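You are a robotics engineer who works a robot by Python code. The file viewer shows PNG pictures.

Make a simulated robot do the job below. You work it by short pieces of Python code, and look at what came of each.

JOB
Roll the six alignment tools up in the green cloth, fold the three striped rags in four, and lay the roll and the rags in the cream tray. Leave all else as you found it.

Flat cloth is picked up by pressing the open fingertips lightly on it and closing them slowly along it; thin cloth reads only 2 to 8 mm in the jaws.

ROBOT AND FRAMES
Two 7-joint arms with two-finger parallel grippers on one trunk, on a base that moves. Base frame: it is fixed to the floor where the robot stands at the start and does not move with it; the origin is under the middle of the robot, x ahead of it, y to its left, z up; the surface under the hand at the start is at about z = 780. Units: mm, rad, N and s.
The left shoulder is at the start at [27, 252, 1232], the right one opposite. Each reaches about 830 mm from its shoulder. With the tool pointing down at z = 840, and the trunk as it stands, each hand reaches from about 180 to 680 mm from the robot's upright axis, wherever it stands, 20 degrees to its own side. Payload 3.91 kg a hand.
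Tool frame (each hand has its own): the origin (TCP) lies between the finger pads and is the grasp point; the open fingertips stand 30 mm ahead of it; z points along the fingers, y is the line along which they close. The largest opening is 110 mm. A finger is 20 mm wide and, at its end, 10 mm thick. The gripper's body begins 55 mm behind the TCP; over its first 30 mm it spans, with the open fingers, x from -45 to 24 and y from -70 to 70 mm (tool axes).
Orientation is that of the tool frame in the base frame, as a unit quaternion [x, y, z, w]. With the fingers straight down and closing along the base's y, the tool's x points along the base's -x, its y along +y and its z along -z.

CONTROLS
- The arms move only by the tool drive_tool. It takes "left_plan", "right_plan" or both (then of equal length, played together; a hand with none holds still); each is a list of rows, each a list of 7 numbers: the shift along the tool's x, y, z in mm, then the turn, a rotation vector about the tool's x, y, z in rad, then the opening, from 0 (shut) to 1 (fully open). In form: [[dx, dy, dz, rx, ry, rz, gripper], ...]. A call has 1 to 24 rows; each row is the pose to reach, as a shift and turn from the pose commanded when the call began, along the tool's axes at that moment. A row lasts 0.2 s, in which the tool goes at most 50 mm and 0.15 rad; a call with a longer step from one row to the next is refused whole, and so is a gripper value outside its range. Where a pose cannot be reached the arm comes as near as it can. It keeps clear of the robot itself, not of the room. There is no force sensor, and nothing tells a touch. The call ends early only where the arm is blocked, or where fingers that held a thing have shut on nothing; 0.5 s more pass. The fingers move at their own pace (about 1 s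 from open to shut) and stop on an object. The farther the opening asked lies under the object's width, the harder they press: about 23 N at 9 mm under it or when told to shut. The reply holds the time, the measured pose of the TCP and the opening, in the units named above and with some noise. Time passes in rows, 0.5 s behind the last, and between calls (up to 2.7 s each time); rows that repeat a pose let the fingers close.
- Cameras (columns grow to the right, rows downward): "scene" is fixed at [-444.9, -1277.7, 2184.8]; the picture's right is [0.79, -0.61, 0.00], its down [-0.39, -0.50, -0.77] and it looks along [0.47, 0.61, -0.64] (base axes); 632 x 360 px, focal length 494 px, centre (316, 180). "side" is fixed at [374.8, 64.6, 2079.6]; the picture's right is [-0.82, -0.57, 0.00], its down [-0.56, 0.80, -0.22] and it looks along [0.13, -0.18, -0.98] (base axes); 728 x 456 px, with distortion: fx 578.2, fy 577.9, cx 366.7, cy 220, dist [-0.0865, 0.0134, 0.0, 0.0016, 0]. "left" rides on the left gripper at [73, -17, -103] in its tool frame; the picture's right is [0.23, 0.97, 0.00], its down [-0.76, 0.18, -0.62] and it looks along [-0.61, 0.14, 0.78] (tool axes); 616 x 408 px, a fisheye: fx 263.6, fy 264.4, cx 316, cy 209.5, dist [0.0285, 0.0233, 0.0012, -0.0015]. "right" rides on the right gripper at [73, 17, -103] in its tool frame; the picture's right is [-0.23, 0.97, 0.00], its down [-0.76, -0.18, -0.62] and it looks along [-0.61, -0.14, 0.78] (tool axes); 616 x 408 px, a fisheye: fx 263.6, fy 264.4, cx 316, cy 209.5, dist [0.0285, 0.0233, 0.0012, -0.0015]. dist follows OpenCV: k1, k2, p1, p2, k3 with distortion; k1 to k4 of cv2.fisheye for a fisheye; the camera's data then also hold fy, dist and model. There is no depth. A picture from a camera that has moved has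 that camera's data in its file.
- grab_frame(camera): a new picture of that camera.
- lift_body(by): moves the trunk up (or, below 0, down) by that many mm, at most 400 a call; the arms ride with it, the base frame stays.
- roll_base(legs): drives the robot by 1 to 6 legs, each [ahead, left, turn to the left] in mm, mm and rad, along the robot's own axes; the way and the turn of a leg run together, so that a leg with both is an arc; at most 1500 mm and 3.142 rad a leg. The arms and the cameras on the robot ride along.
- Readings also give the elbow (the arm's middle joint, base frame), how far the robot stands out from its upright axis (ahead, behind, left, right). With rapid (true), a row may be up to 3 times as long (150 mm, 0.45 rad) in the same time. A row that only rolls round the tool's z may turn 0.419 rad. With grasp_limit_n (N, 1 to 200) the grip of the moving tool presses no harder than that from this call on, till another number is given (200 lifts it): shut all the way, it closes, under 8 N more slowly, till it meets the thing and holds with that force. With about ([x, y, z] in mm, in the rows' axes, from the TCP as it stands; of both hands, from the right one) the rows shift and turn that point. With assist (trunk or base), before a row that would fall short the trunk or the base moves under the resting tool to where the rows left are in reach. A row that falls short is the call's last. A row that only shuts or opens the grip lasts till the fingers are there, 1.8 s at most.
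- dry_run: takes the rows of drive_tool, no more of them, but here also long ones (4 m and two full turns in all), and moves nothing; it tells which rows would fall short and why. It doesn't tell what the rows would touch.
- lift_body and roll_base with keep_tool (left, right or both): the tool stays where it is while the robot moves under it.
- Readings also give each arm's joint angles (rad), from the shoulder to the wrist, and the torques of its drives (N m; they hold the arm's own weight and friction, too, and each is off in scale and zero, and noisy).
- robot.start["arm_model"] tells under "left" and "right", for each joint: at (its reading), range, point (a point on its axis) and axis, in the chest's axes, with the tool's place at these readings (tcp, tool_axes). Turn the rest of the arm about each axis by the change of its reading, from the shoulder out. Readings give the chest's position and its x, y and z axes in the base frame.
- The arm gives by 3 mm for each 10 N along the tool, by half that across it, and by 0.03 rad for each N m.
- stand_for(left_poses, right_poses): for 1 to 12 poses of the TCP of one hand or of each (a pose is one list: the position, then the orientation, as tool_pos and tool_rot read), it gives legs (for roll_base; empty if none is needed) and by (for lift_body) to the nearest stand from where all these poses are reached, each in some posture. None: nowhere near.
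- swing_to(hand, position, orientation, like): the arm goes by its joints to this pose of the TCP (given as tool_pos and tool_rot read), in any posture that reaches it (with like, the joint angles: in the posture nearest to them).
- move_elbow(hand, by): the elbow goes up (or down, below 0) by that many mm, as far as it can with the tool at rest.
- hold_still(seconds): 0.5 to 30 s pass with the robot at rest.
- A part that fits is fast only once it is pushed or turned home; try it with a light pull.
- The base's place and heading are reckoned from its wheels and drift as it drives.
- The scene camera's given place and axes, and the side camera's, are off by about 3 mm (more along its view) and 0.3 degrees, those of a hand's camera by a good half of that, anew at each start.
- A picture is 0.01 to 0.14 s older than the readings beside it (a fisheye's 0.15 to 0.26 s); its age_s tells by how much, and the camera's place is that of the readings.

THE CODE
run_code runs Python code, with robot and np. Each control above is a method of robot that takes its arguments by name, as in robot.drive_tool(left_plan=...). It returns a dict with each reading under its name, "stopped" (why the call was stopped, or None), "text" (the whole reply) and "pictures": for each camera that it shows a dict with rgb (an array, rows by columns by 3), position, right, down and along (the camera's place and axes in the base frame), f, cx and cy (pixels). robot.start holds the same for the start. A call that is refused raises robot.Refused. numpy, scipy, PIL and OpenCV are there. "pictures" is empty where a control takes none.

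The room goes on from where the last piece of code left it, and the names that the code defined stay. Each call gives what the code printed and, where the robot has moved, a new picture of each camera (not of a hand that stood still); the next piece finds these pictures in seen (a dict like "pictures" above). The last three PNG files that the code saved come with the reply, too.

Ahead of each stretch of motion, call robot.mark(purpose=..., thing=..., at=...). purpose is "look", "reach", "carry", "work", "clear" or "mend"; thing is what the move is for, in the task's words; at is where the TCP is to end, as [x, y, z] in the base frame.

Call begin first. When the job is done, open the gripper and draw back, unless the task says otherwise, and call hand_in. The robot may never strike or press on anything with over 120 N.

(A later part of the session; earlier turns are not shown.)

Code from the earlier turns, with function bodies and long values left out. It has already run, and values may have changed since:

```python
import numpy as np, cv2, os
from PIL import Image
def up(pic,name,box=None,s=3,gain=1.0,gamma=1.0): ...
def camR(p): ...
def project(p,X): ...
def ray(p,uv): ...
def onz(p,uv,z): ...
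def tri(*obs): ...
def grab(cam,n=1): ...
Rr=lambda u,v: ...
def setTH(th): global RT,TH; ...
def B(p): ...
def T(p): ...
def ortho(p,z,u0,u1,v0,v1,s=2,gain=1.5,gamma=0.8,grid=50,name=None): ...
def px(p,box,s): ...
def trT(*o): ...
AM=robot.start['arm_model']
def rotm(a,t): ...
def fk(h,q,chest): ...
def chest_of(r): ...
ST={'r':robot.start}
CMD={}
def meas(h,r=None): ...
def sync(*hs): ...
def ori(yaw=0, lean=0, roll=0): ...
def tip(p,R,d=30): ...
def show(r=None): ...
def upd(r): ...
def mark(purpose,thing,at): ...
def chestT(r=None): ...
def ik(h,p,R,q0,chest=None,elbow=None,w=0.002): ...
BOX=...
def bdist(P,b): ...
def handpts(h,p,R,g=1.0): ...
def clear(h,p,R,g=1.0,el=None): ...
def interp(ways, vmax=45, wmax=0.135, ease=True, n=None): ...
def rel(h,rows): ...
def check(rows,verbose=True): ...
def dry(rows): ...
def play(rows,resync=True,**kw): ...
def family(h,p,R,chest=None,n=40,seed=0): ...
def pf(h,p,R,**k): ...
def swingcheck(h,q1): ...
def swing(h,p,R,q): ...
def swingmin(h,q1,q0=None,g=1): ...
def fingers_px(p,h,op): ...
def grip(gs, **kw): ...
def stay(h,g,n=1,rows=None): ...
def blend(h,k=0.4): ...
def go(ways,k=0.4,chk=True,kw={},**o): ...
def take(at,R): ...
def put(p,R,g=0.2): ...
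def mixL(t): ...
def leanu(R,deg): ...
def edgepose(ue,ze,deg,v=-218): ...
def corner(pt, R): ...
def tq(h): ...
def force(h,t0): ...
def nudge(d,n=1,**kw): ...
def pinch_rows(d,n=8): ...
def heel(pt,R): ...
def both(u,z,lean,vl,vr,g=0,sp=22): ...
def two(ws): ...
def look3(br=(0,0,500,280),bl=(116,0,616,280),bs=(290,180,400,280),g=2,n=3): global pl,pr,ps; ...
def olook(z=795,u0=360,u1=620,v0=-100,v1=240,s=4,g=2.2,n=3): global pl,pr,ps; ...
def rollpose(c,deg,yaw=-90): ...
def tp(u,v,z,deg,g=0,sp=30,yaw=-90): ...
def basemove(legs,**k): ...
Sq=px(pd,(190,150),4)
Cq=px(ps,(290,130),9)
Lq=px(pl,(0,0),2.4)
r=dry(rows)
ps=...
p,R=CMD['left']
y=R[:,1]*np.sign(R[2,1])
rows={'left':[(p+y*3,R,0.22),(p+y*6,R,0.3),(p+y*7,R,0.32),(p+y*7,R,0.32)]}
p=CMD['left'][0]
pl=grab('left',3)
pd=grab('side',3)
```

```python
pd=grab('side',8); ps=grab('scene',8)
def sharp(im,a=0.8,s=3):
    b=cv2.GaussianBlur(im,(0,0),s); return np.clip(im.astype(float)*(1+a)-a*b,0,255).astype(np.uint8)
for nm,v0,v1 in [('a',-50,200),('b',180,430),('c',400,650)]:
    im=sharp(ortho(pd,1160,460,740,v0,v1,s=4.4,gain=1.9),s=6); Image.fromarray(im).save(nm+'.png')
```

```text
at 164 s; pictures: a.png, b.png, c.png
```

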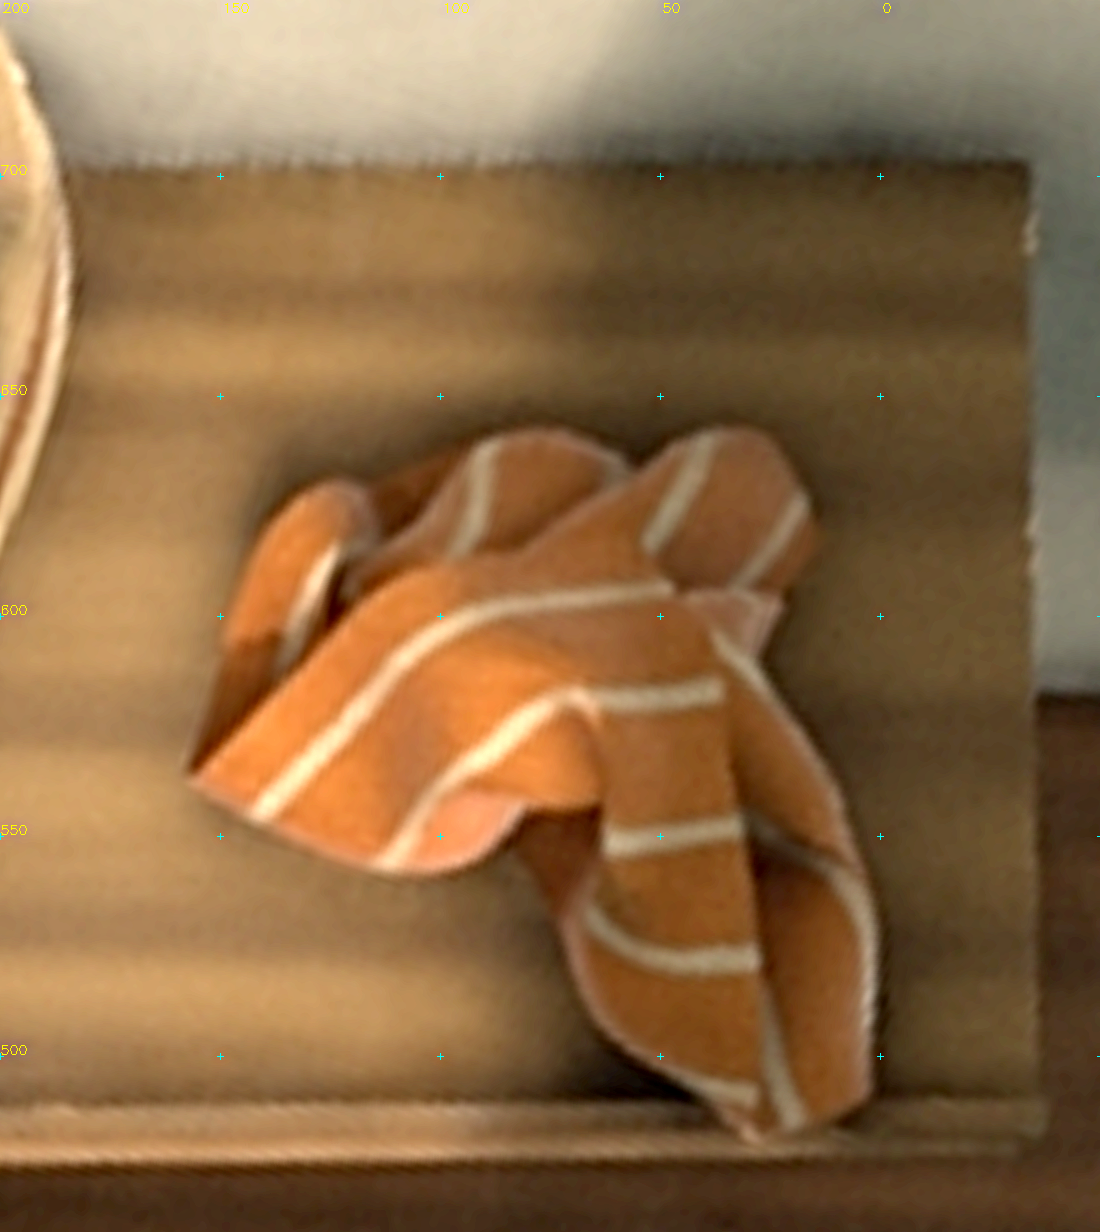

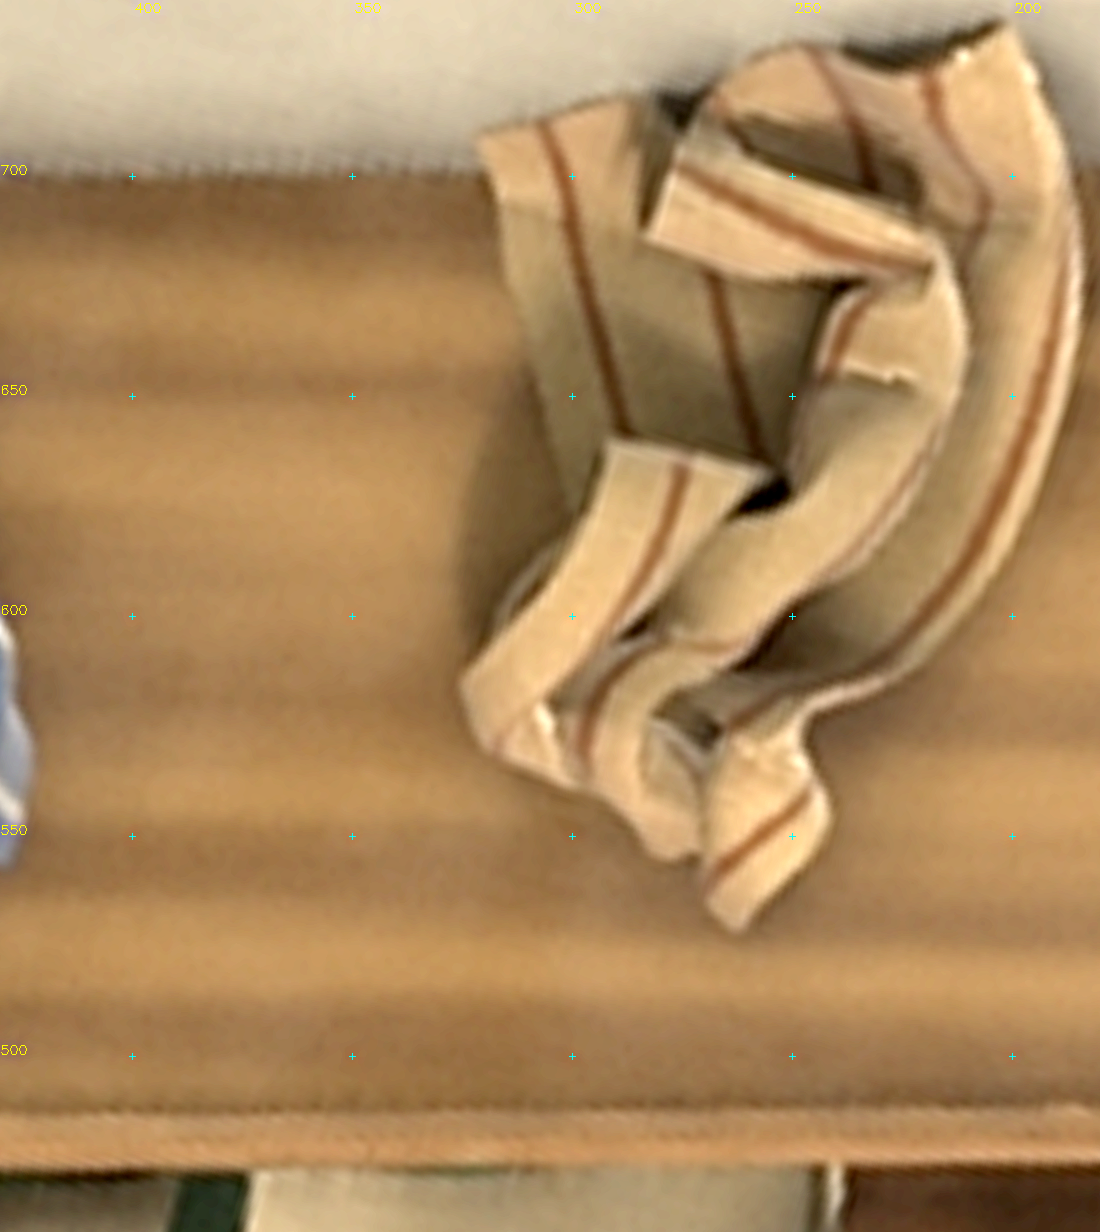

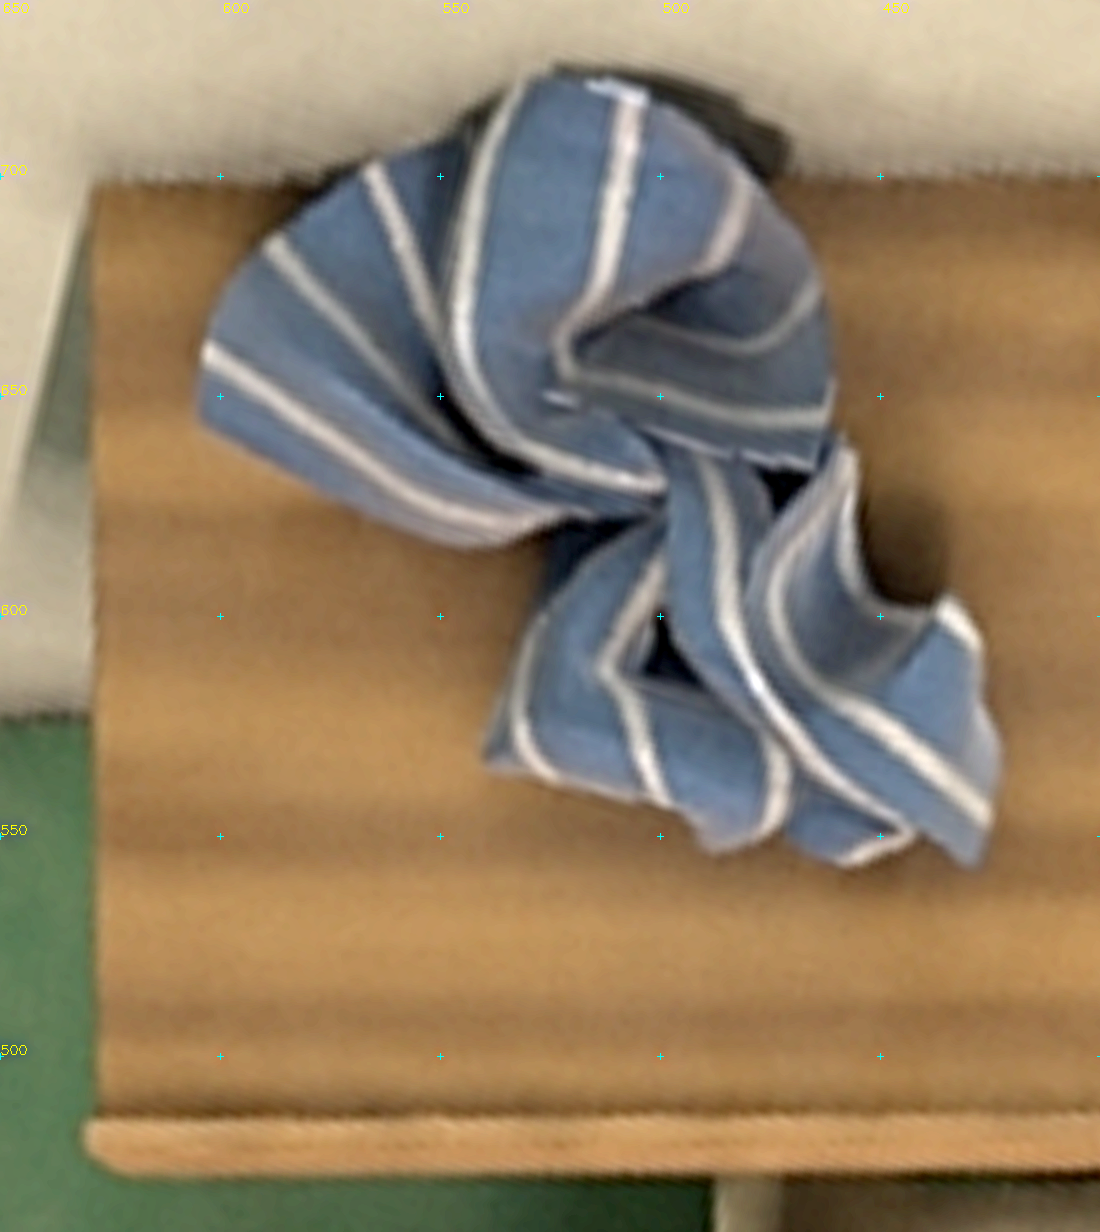

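```python
BOX['rags']=([490,0,1140],[713,610,1200])
Rv=ori(-10,42); pv=np.array([470,275,1235.])
mark('reach','beige striped rag',pv)
rows=interp({'left':[([400,360,985],leanu(ori(-65),42),0.35),([385,300,1130],ori(-25,45),0.4),([420,280,1225],Rv,0.4),(pv,Rv,0.4)]})
check(rows); r=dry(rows)
```

```text
left 15 rows ikerr 0.2 {'shelf': 57, 'trayF': 49, 'lshelf': 19, 'rags': 6} q [ 0.46  2.3   0.28  2.11 -1.18  0.79  0.59] el [  77.  449. 1396.]
every row is in reach
at 164 s; pictures: scene, side
```

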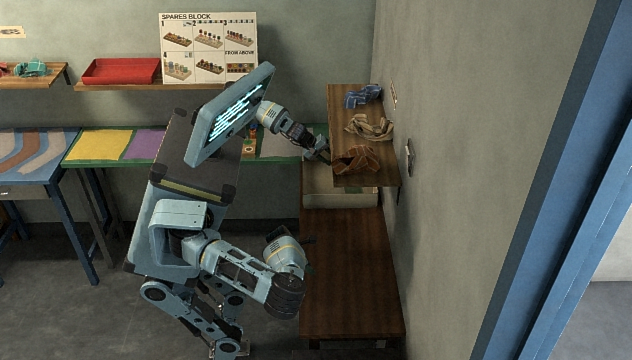

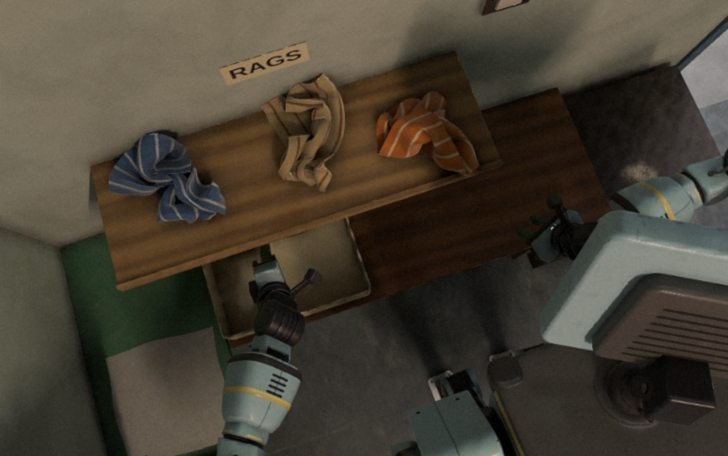

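```python
def swivel(h,q,z):
    ch=chestT(); p,R,pts,_=fk(h,q,ch); q=np.array(q)
    for _ in range(60):
        el=fk(h,q,ch)[2][3]
        if abs(el[2]-z)<4: break
        tgt=el+[0,0,np.clip(z-el[2],-25,25)]
        q2,e=ik(h,p,R,q,elbow=tgt,w=0.05); q2,e=ik(h,p,R,q2)
        if e>1 or abs(fk(h,q2,ch)[2][3][2]-el[2])<0.3: break
        q=q2
    return q
def sim(h,rs,q=None,every=3):
    q=np.array(ST['r'][h+'_joint angles']) if q is None else q; ch=chestT(); m={}
    for i,(p,R,g) in enumerate(rs):
        q,e=ik(h,p,R,q); el=fk(h,q,ch)[2][3]
        for k,v in clear(h,p,R,g,el).items(): m[k]=min(m.get(k,1e9),v)
        if every and (i%every==0 or i==len(rs)-1): print('  ',i,p.round(),q.round(2),el.round(),round(e,1))
    print('  min',{k:round(v) for k,v in m.items() if v<50}); return q
rows=interp({'left':[([415,340,960],leanu(ori(-65),40),0.35),([405,260,1090],ori(-35,42),0.4),([420,250,1215],ori(-20,48),0.4),([470,270,1230],ori(-15,48),0.4)]})
sim('left',rows['left'])
q=swivel('left',ST['r']['left_joint angles'],1040); print(q.round(2)); sim('left',rows['left'],q);
```

```text
0 [474. 398. 913.] [ 0.83  1.56 -0.8   2.14 -2.48  0.7  -0.48] [  87.  539. 1152.] 0.0
   3 [415. 338. 962.] [ 0.9   1.66 -0.77  2.44 -2.37  0.92  0.  ] [  72.  540. 1186.] 0.0
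   6 [ 408.  292. 1015.] [ 1.02  1.65 -0.64  2.44 -1.88  0.94  0.08] [  73.  539. 1187.] 0.0
   9 [ 405.  260. 1088.] [ 1.15  1.62 -0.51  2.42 -1.55  0.98  0.26] [  75.  539. 1187.] 0.0
   12 [ 419.  250. 1213.] [ 1.63  1.25 -0.45  2.35 -1.63  1.55  0.66] [ 177.  518. 1152.] 0.0
   14 [ 470.  270. 1230.] [ 1.71  1.14 -0.54  2.18 -1.76  1.63  0.63] [ 212.  501. 1151.] 0.0
  min {'shelf': 37, 'trayF': 45, 'lshelf': 18, 'rags': 2}
[ 0.22  1.2   0.04  2.06 -2.37  0.9  -0.99]
   0 [474. 398. 913.] [ 0.17  1.18  0.11  2.14 -2.39  0.98 -0.9 ] [  56.  515. 1038.] 0.0
   3 [415. 338. 962.] [ 0.16  1.09  0.25  2.44 -2.33  1.35 -0.46] [  49.  505. 1017.] 0.0
   6 [ 408.  292. 1015.] [ 0.45  1.09  0.21  2.44 -1.96  1.49 -0.13] [  92.  504. 1020.] 0.0
   9 [ 405.  260. 1088.] [ 0.73  1.1   0.17  2.42 -1.7   1.54  0.23] [ 132.  505. 1036.] 0.0
   12 [ 419.  250. 1213.] [ 1.46  1.04 -0.18  2.35 -1.72  1.79  0.64] [ 223.  489. 1105.] 0.0
   14 [ 470.  270. 1230.] [ 1.57  0.98 -0.3   2.18 -1.86  1.82  0.58] [ 247.  476. 1114.] 0.0
  min {'shelf': 37, 'trayF': 45, 'rags': 2}
at 164 s; pictures: none, as the robot has not moved
```

```python
upd(robot.move_elbow(hand='left',by=-95))
play(rows,resync=False); blend('left'); show()
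pl=grab('left',3); up(pl,'a.png',s=2.5,gain=1.5,gamma=0.85)
```

```text
left at [ 470.1  271.  1230. ] err [ 0.1  1.  -0. ] ang 0.005 open 42.4 el [ 234.  486. 1126.]
left tcp [ 470.1  271.  1230. ] z [ 0.72 -0.2  -0.67] x [ 0.64 -0.18  0.74] open 42.4 elbow [ 234.  486. 1126.] q [ 1.6   1.03 -0.37  2.17 -1.82  1.75  0.59]
right tcp [ 390.1 -150.2  861.9] z [ 0.44  0.18 -0.88] x [0.82 0.33 0.47] open 32.7 elbow [ 334. -477. 1123.] q [ 1.87  0.65 -1.98  2.33 -2.48  1.24  1.53]
t 169.1 stopped None chest [  37.  -46. 1175.]
at 169 s; pictures: scene, left, side, a.png
```

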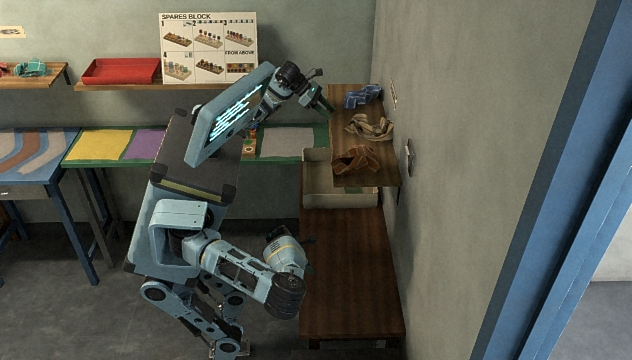

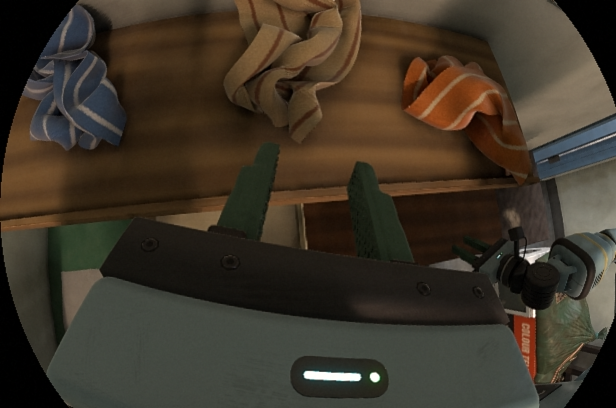

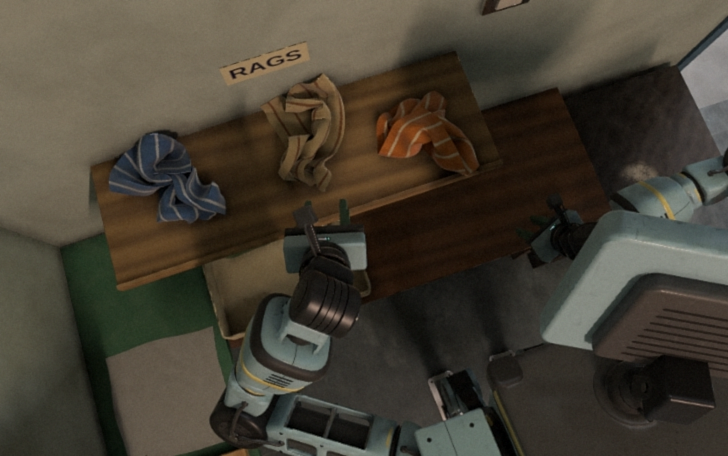

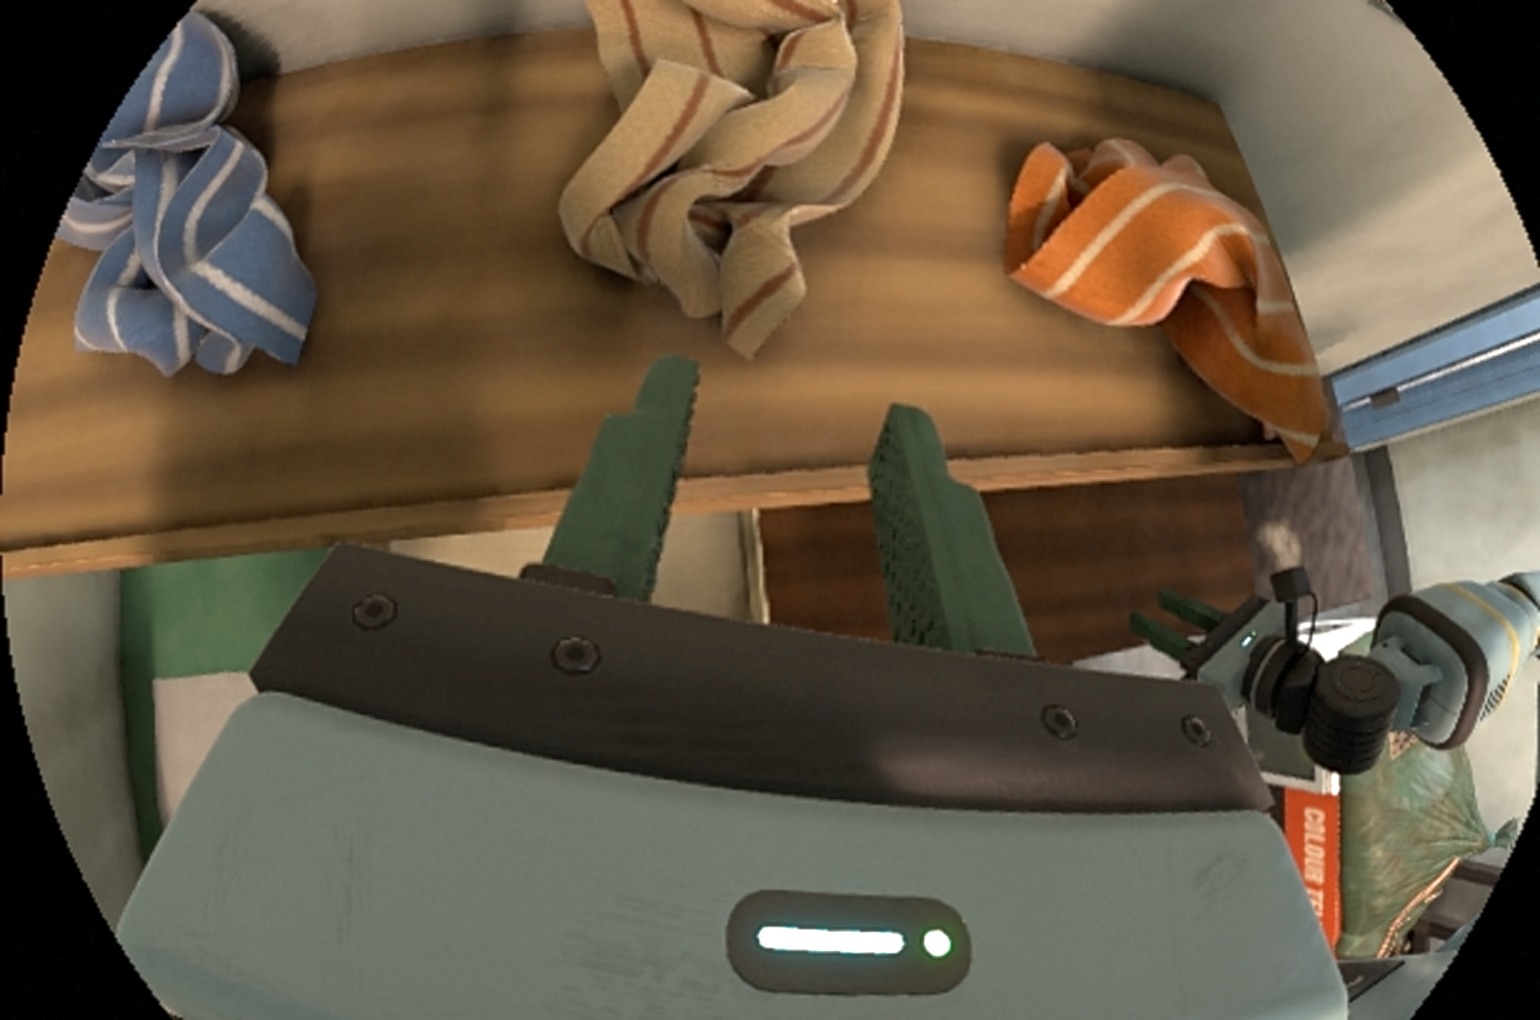

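```python
print(BOX)
pl=grab('left',3); ps=grab('side',3); pc=grab('scene',3)
up(pl,'a.png',None,2) if False else None
from PIL import Image
Image.fromarray(pl['rgb'].astype(np.uint8)).resize((1540,1020),Image.LANCZOS).save('a.png')
Image.fromarray(ps['rgb'].astype(np.uint8)).resize((1456,912),Image.LANCZOS).save('b.png')
Image.fromarray(pc['rgb'].astype(np.uint8)).resize((1264,720),Image.LANCZOS).save('c.png')
```

```text
{'shelf': ([484, -42, 1112], [720, 637, 1146]), 'wall': ([713, -2000, 0], [900, 2000, 3000]), 'table': ([363, -368, 740], [713, 564, 780]), 'trayR': ([372, 224, 780], [690, 234, 857]), 'trayL': ([372, 548, 780], [690, 560, 857]), 'trayF': ([372, 224, 780], [382, 560, 857]), 'trayB': ([676, 224, 780], [690, 560, 857]), 'brk': ([690, -30, 1000], [713, 0, 1112]), 'lshelf': ([-620, 620, 1110], [200, 900, 1400]), 'green': ([-900, 564, 700], [713, 900, 830]), 'rags': ([490, 0, 1140], [713, 610, 1200])}
at 169 s; pictures: a.png, b.png, c.png
```

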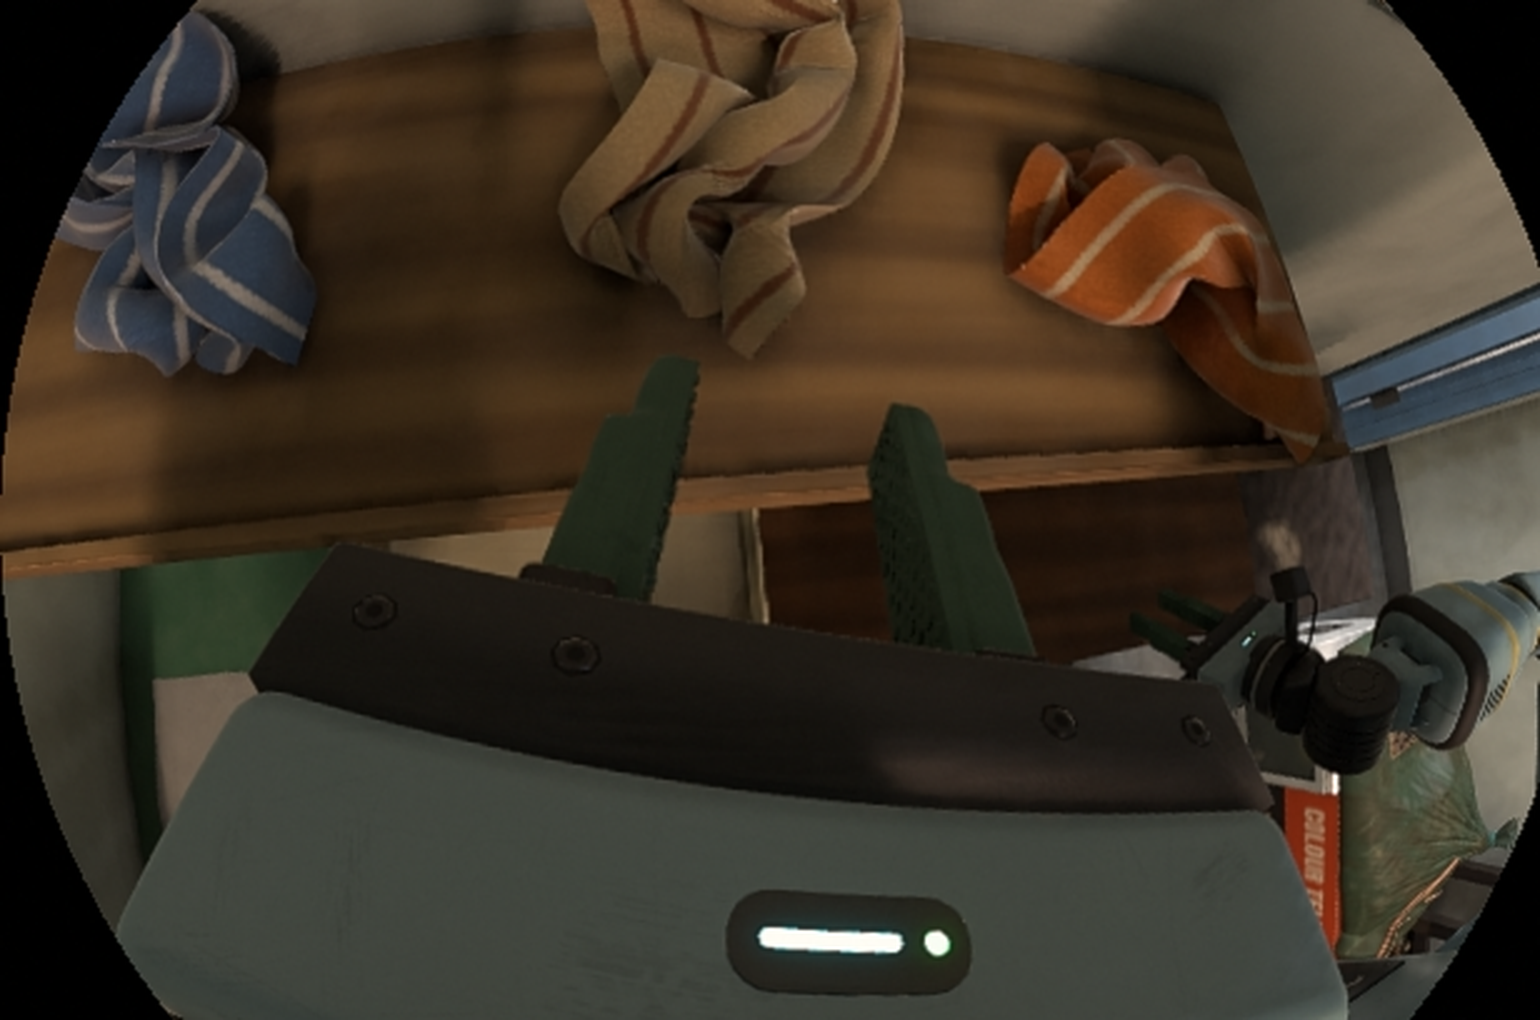

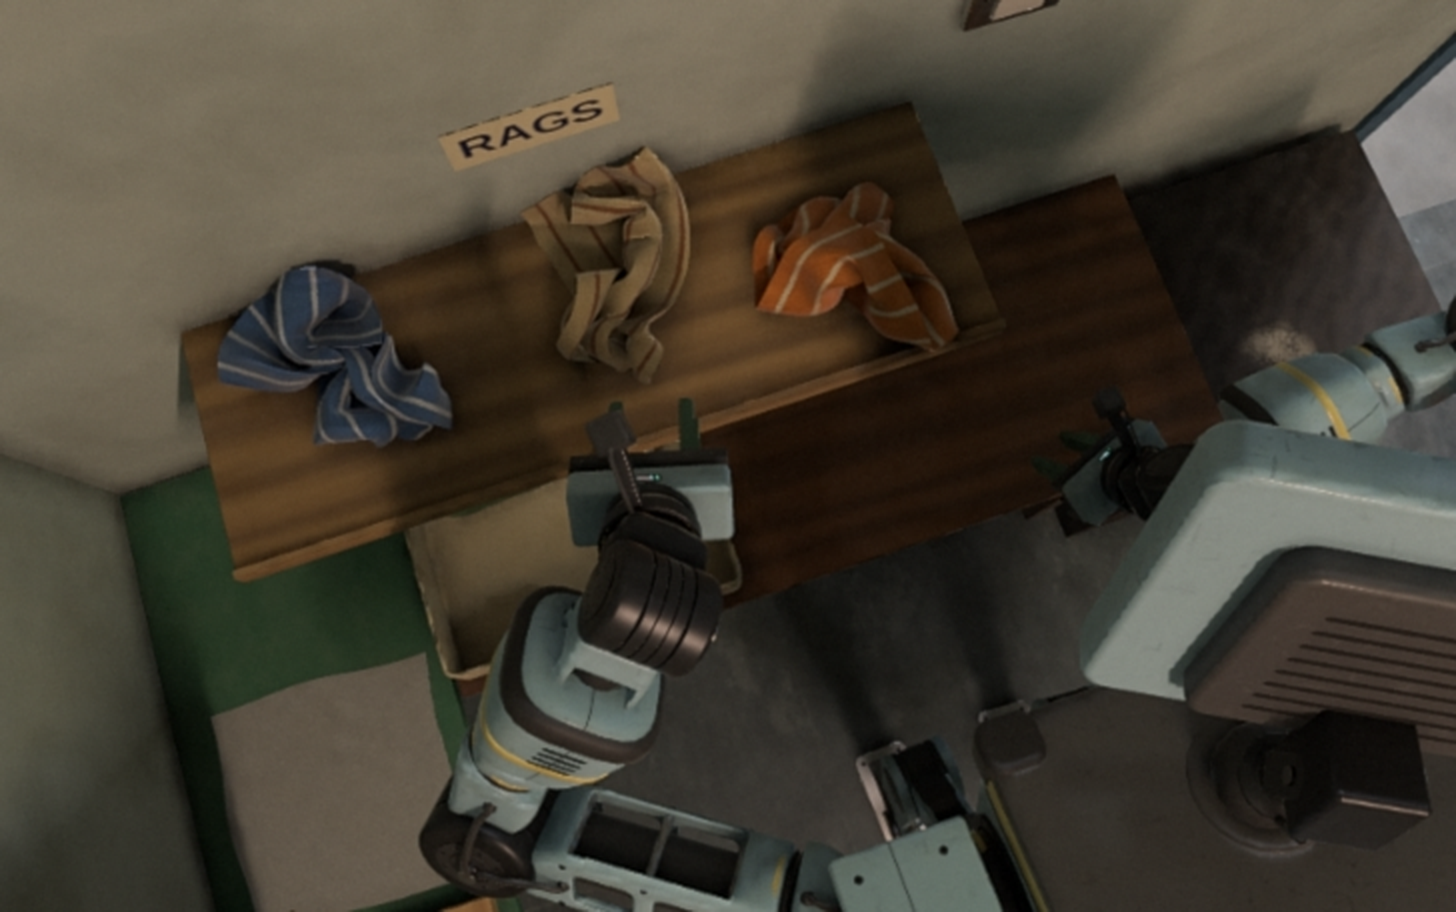

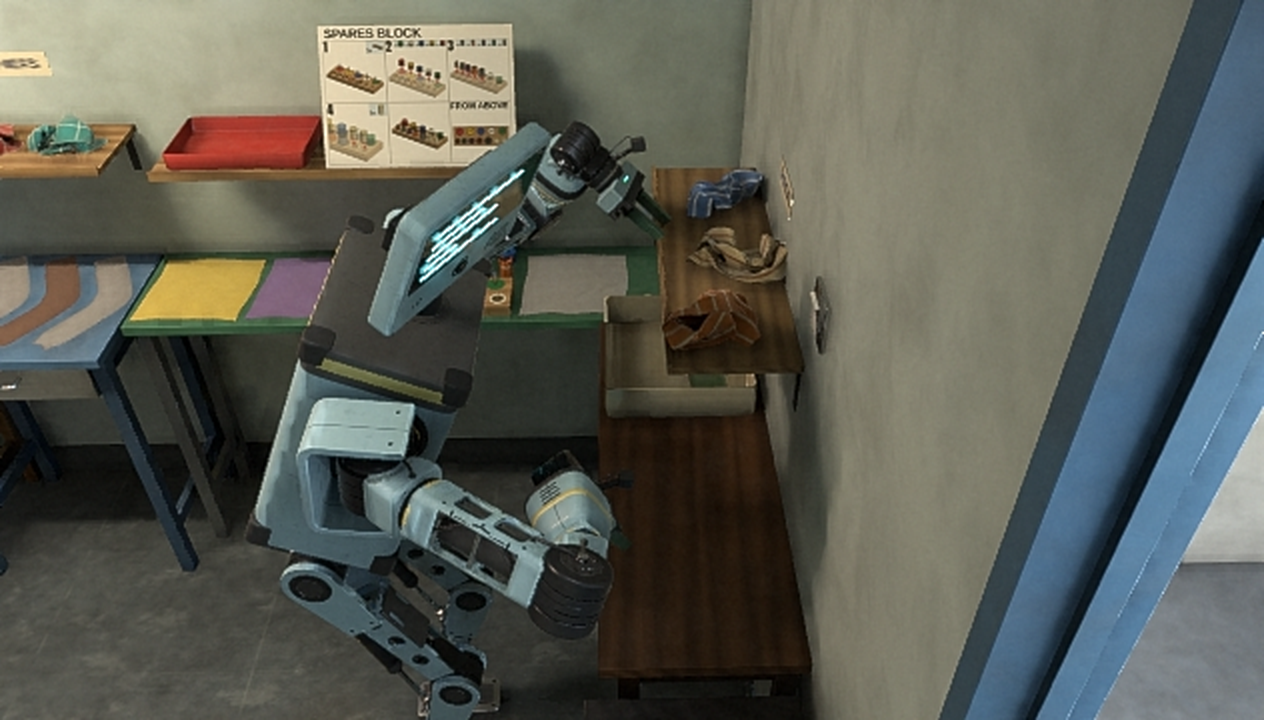

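```python
up(pl,'a.png',box=(210,0,390,170),s=7,gain=1.8,gamma=0.8)
up(ps,'b.png',box=(245,60,365,205),s=8,gain=1.8,gamma=0.8)
up(pc,'c.png',box=(325,75,415,185),s=10,gain=1.8,gamma=0.8)
```

```text
at 169 s; pictures: a.png, b.png, c.png
```

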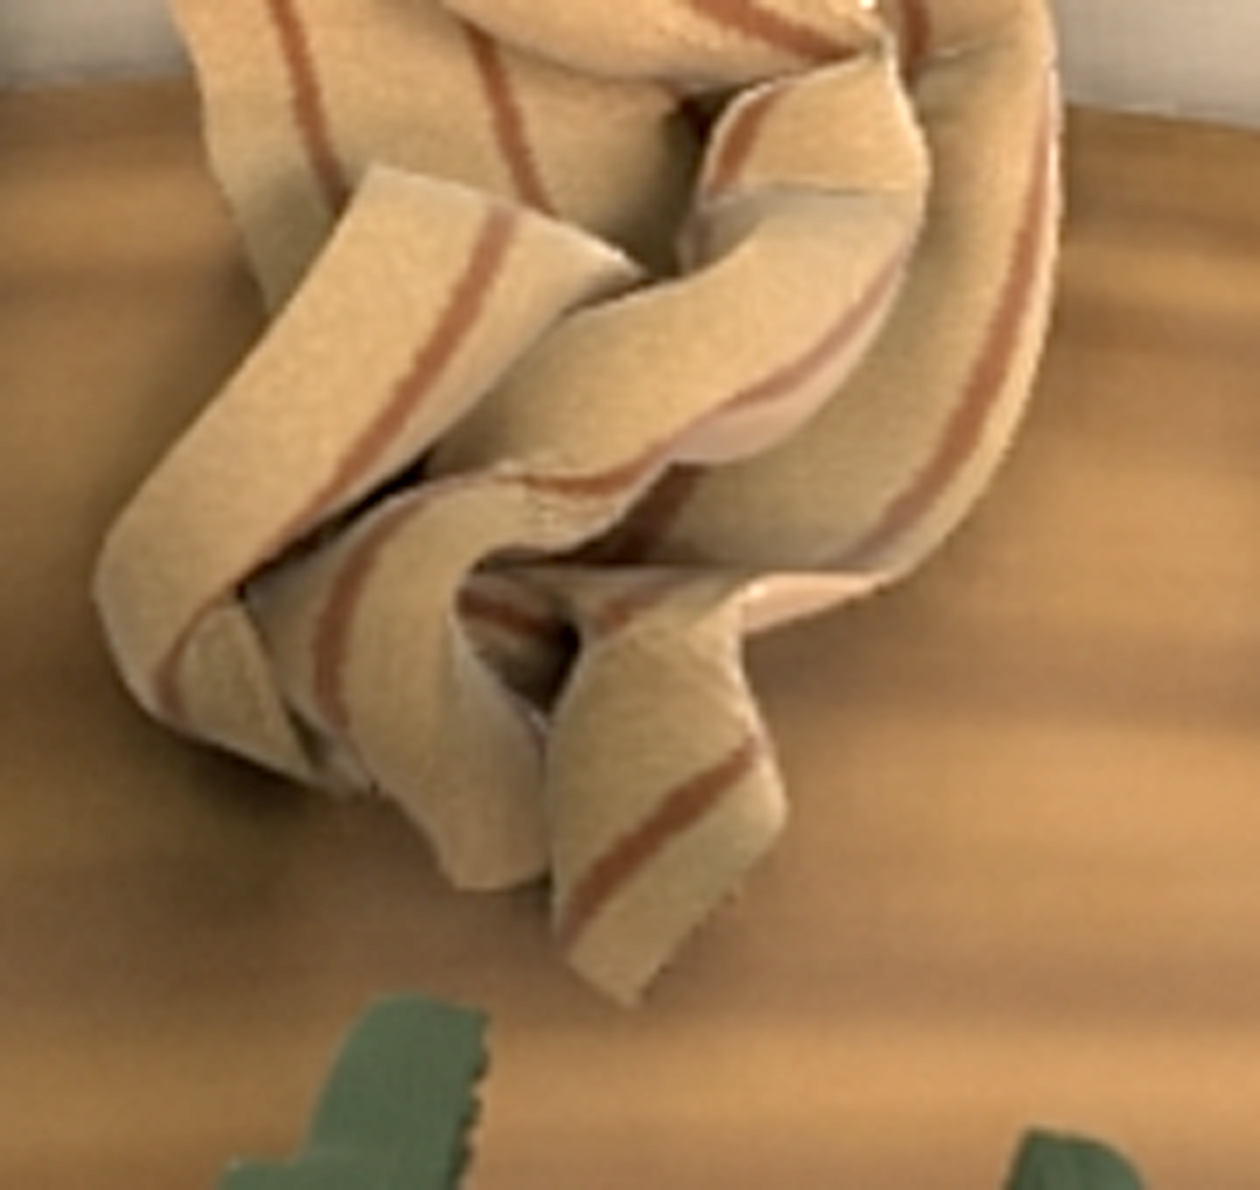

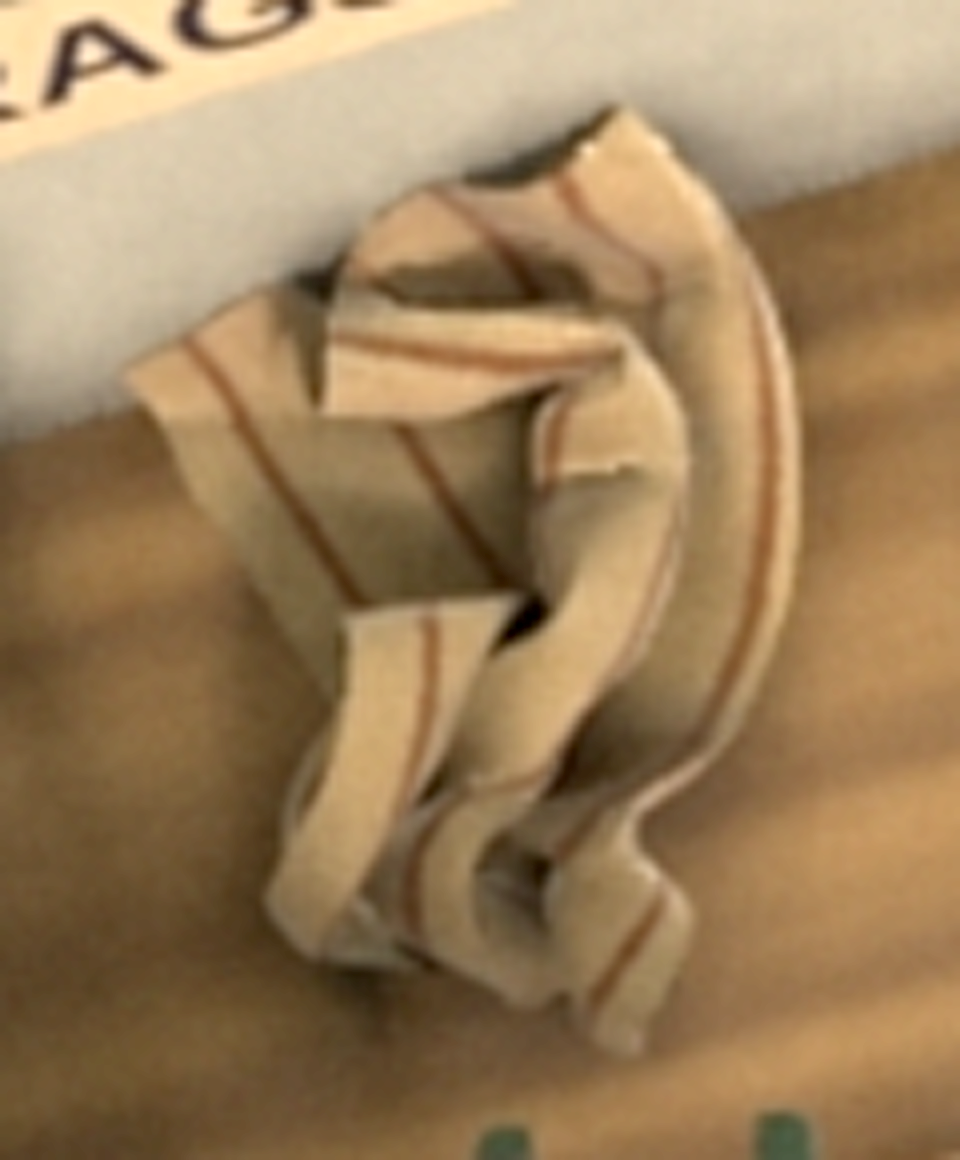

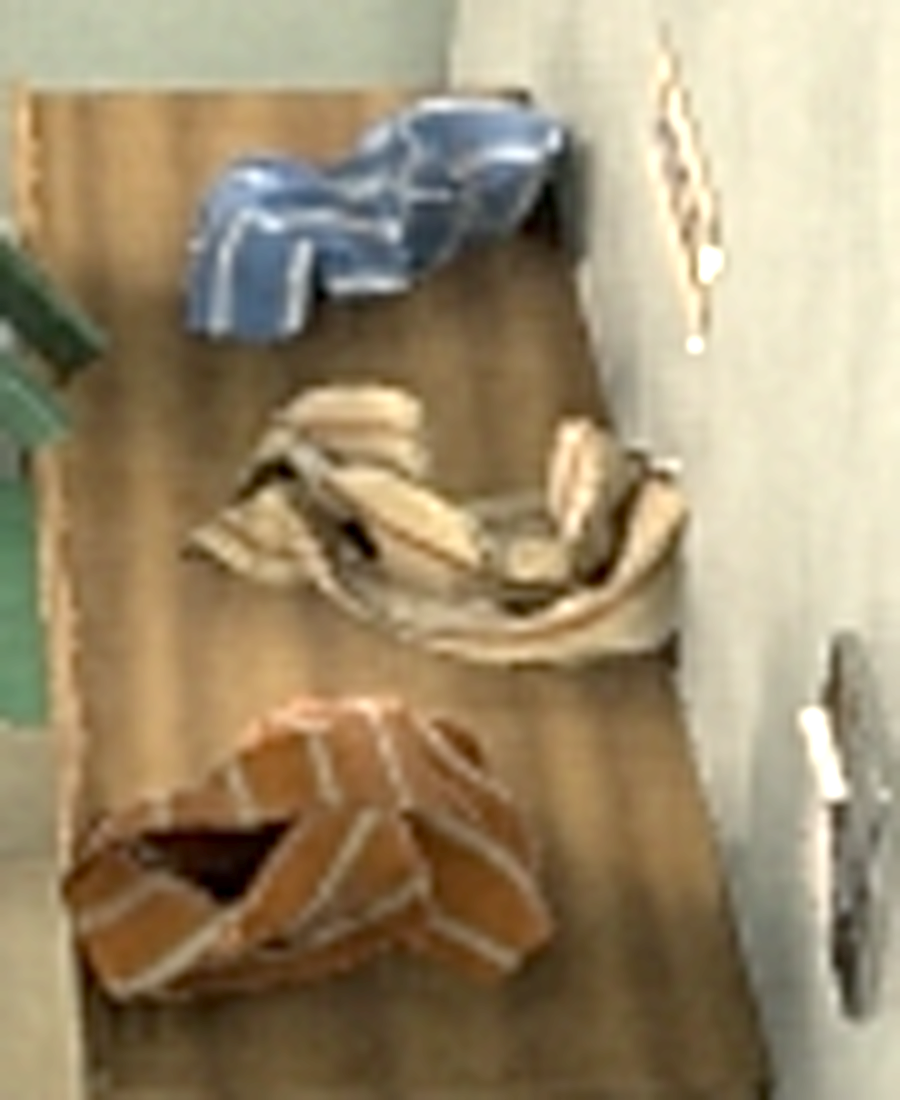

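```python
L=px(pl,(210,0,390,170),7); S=px(ps,(245,60,365,205),8); C=px(pc,(325,75,415,185),10)
print('tip',trT(L(632,1008),S(640,1058),C(185,548)), trT(L(632,1008),C(185,548)),trT(L(632,1008),S(640,1058)))
print('stripe end',trT(L(560,950),S(590,1010)))
print('stripe up',trT(L(755,750),S(662,895)))
print('right bend',trT(L(787,815),S(695,925)))
print('top flap corner',trT(L(372,165),S(345,615)), 'stripe',trT(L(505,207),S(430,612)))
for z in (1136,1140,1145): print(z,T(onz(pl,L(632,1008)[1],z)).round(1))
print(np.array(AM['left']['range']).round(2)); print(np.array(AM['right']['range']).round(2))
show()
```

```text
tip (array([ 531.5,  262.5, 1150.5]), [[1.6, 0.2], [-1.0, -0.4], [-0.2, 0.1]]) (array([ 532.2,  263.7, 1150. ]), [[-0.0, -0.2], [-0.0, 0.0]]) (array([ 533.5,  261.9, 1143.8]), [[1.2, 1.2], [-0.7, -0.4]])
stripe end (array([ 552.9,  268.1, 1120.8]), [[0.4, 0.3], [-0.3, -0.1]])
stripe up (array([ 559.8,  247. , 1161.7]), [[0.7, 0.6], [-0.4, -0.2]])
right bend (array([ 553.7,  242.4, 1155.7]), [[1.0, 0.9], [-0.6, -0.3]])
top flap corner (array([ 626.9,  291.2, 1192.7]), [[0.1, 0.0], [-0.0, 0.0]]) stripe (array([ 623.9,  274.9, 1188.1]), [[0.6, 0.1], [-0.3, 0.0]])
1136 [ 537.8  261.6 1136. ]
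1140 [ 536.2  262.2 1140. ]
1145 [ 534.1  263.  1145. ]
[[-1.15  2.97]
 [-0.4   2.57]
 [-2.57  2.57]
 [ 0.03  2.51]
 [-2.86  2.86]
 [-2.01  2.01]
 [-3.    3.  ]]
[[-1.15  2.97]
 [-0.4   2.57]
 [-2.57  2.57]
 [ 0.03  2.51]
 [-2.86  2.86]
 [-2.01  2.01]
 [-3.    3.  ]]
left tcp [ 470.1  271.  1230. ] z [ 0.72 -0.2  -0.67] x [ 0.64 -0.18  0.74] open 42.4 elbow [ 234.  486. 1126.] q [ 1.6   1.03 -0.37  2.17 -1.82  1.75  0.59]
right tcp [ 390.1 -150.2  861.9] z [ 0.44  0.18 -0.88] x [0.82 0.33 0.47] open 32.7 elbow [ 334. -477. 1123.] q [ 1.87  0.65 -1.98  2.33 -2.48  1.24  1.53]
t 169.1 stopped None chest [  37.  -46. 1175.]
at 169 s; pictures: none, as the robot has not moved
```

```python
BOX.pop('rags',None)
BOX['shelf']=([484,-42,1112],[720,637,1138]); BOX['lip']=([484,-42,1112],[496,637,1148])
R=ori(-3,45)
pt=np.array([549,257,1147.5])
ways={'left':[(tip(pt,R)-35*R[:,2]+[0,0,4],R,0.36,30),(tip(pt,R),R,0.36,18)]}
rows=interp(ways); check(rows)
t0={'left':tq('left')}
mark('reach','beige striped rag, front corner',tip(pt,R))
play(rows,resync=False)
pl=grab('left',3); ps=grab('side',2); pc=grab('scene',2)
up(pl,'a.png',box=(180,40,440,280),s=5,gain=1.8,gamma=0.8)
up(pc,'c.png',box=(325,75,415,185),s=10,gain=1.8,gamma=0.8)
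```

```text
left 5 rows ikerr 0.0 {'shelf': 2, 'lip': 26} q [ 1.57  0.92 -0.57  2.11 -2.12  1.76  0.75] el [ 263.  461. 1104.]
left at [ 527.6  258.1 1168.5] err [-0.2 -0.1 -0.2] ang 0.003 open 39.3 el [ 252.  473. 1123.]
at 171 s; pictures: scene, left, side, a.png, c.png
```

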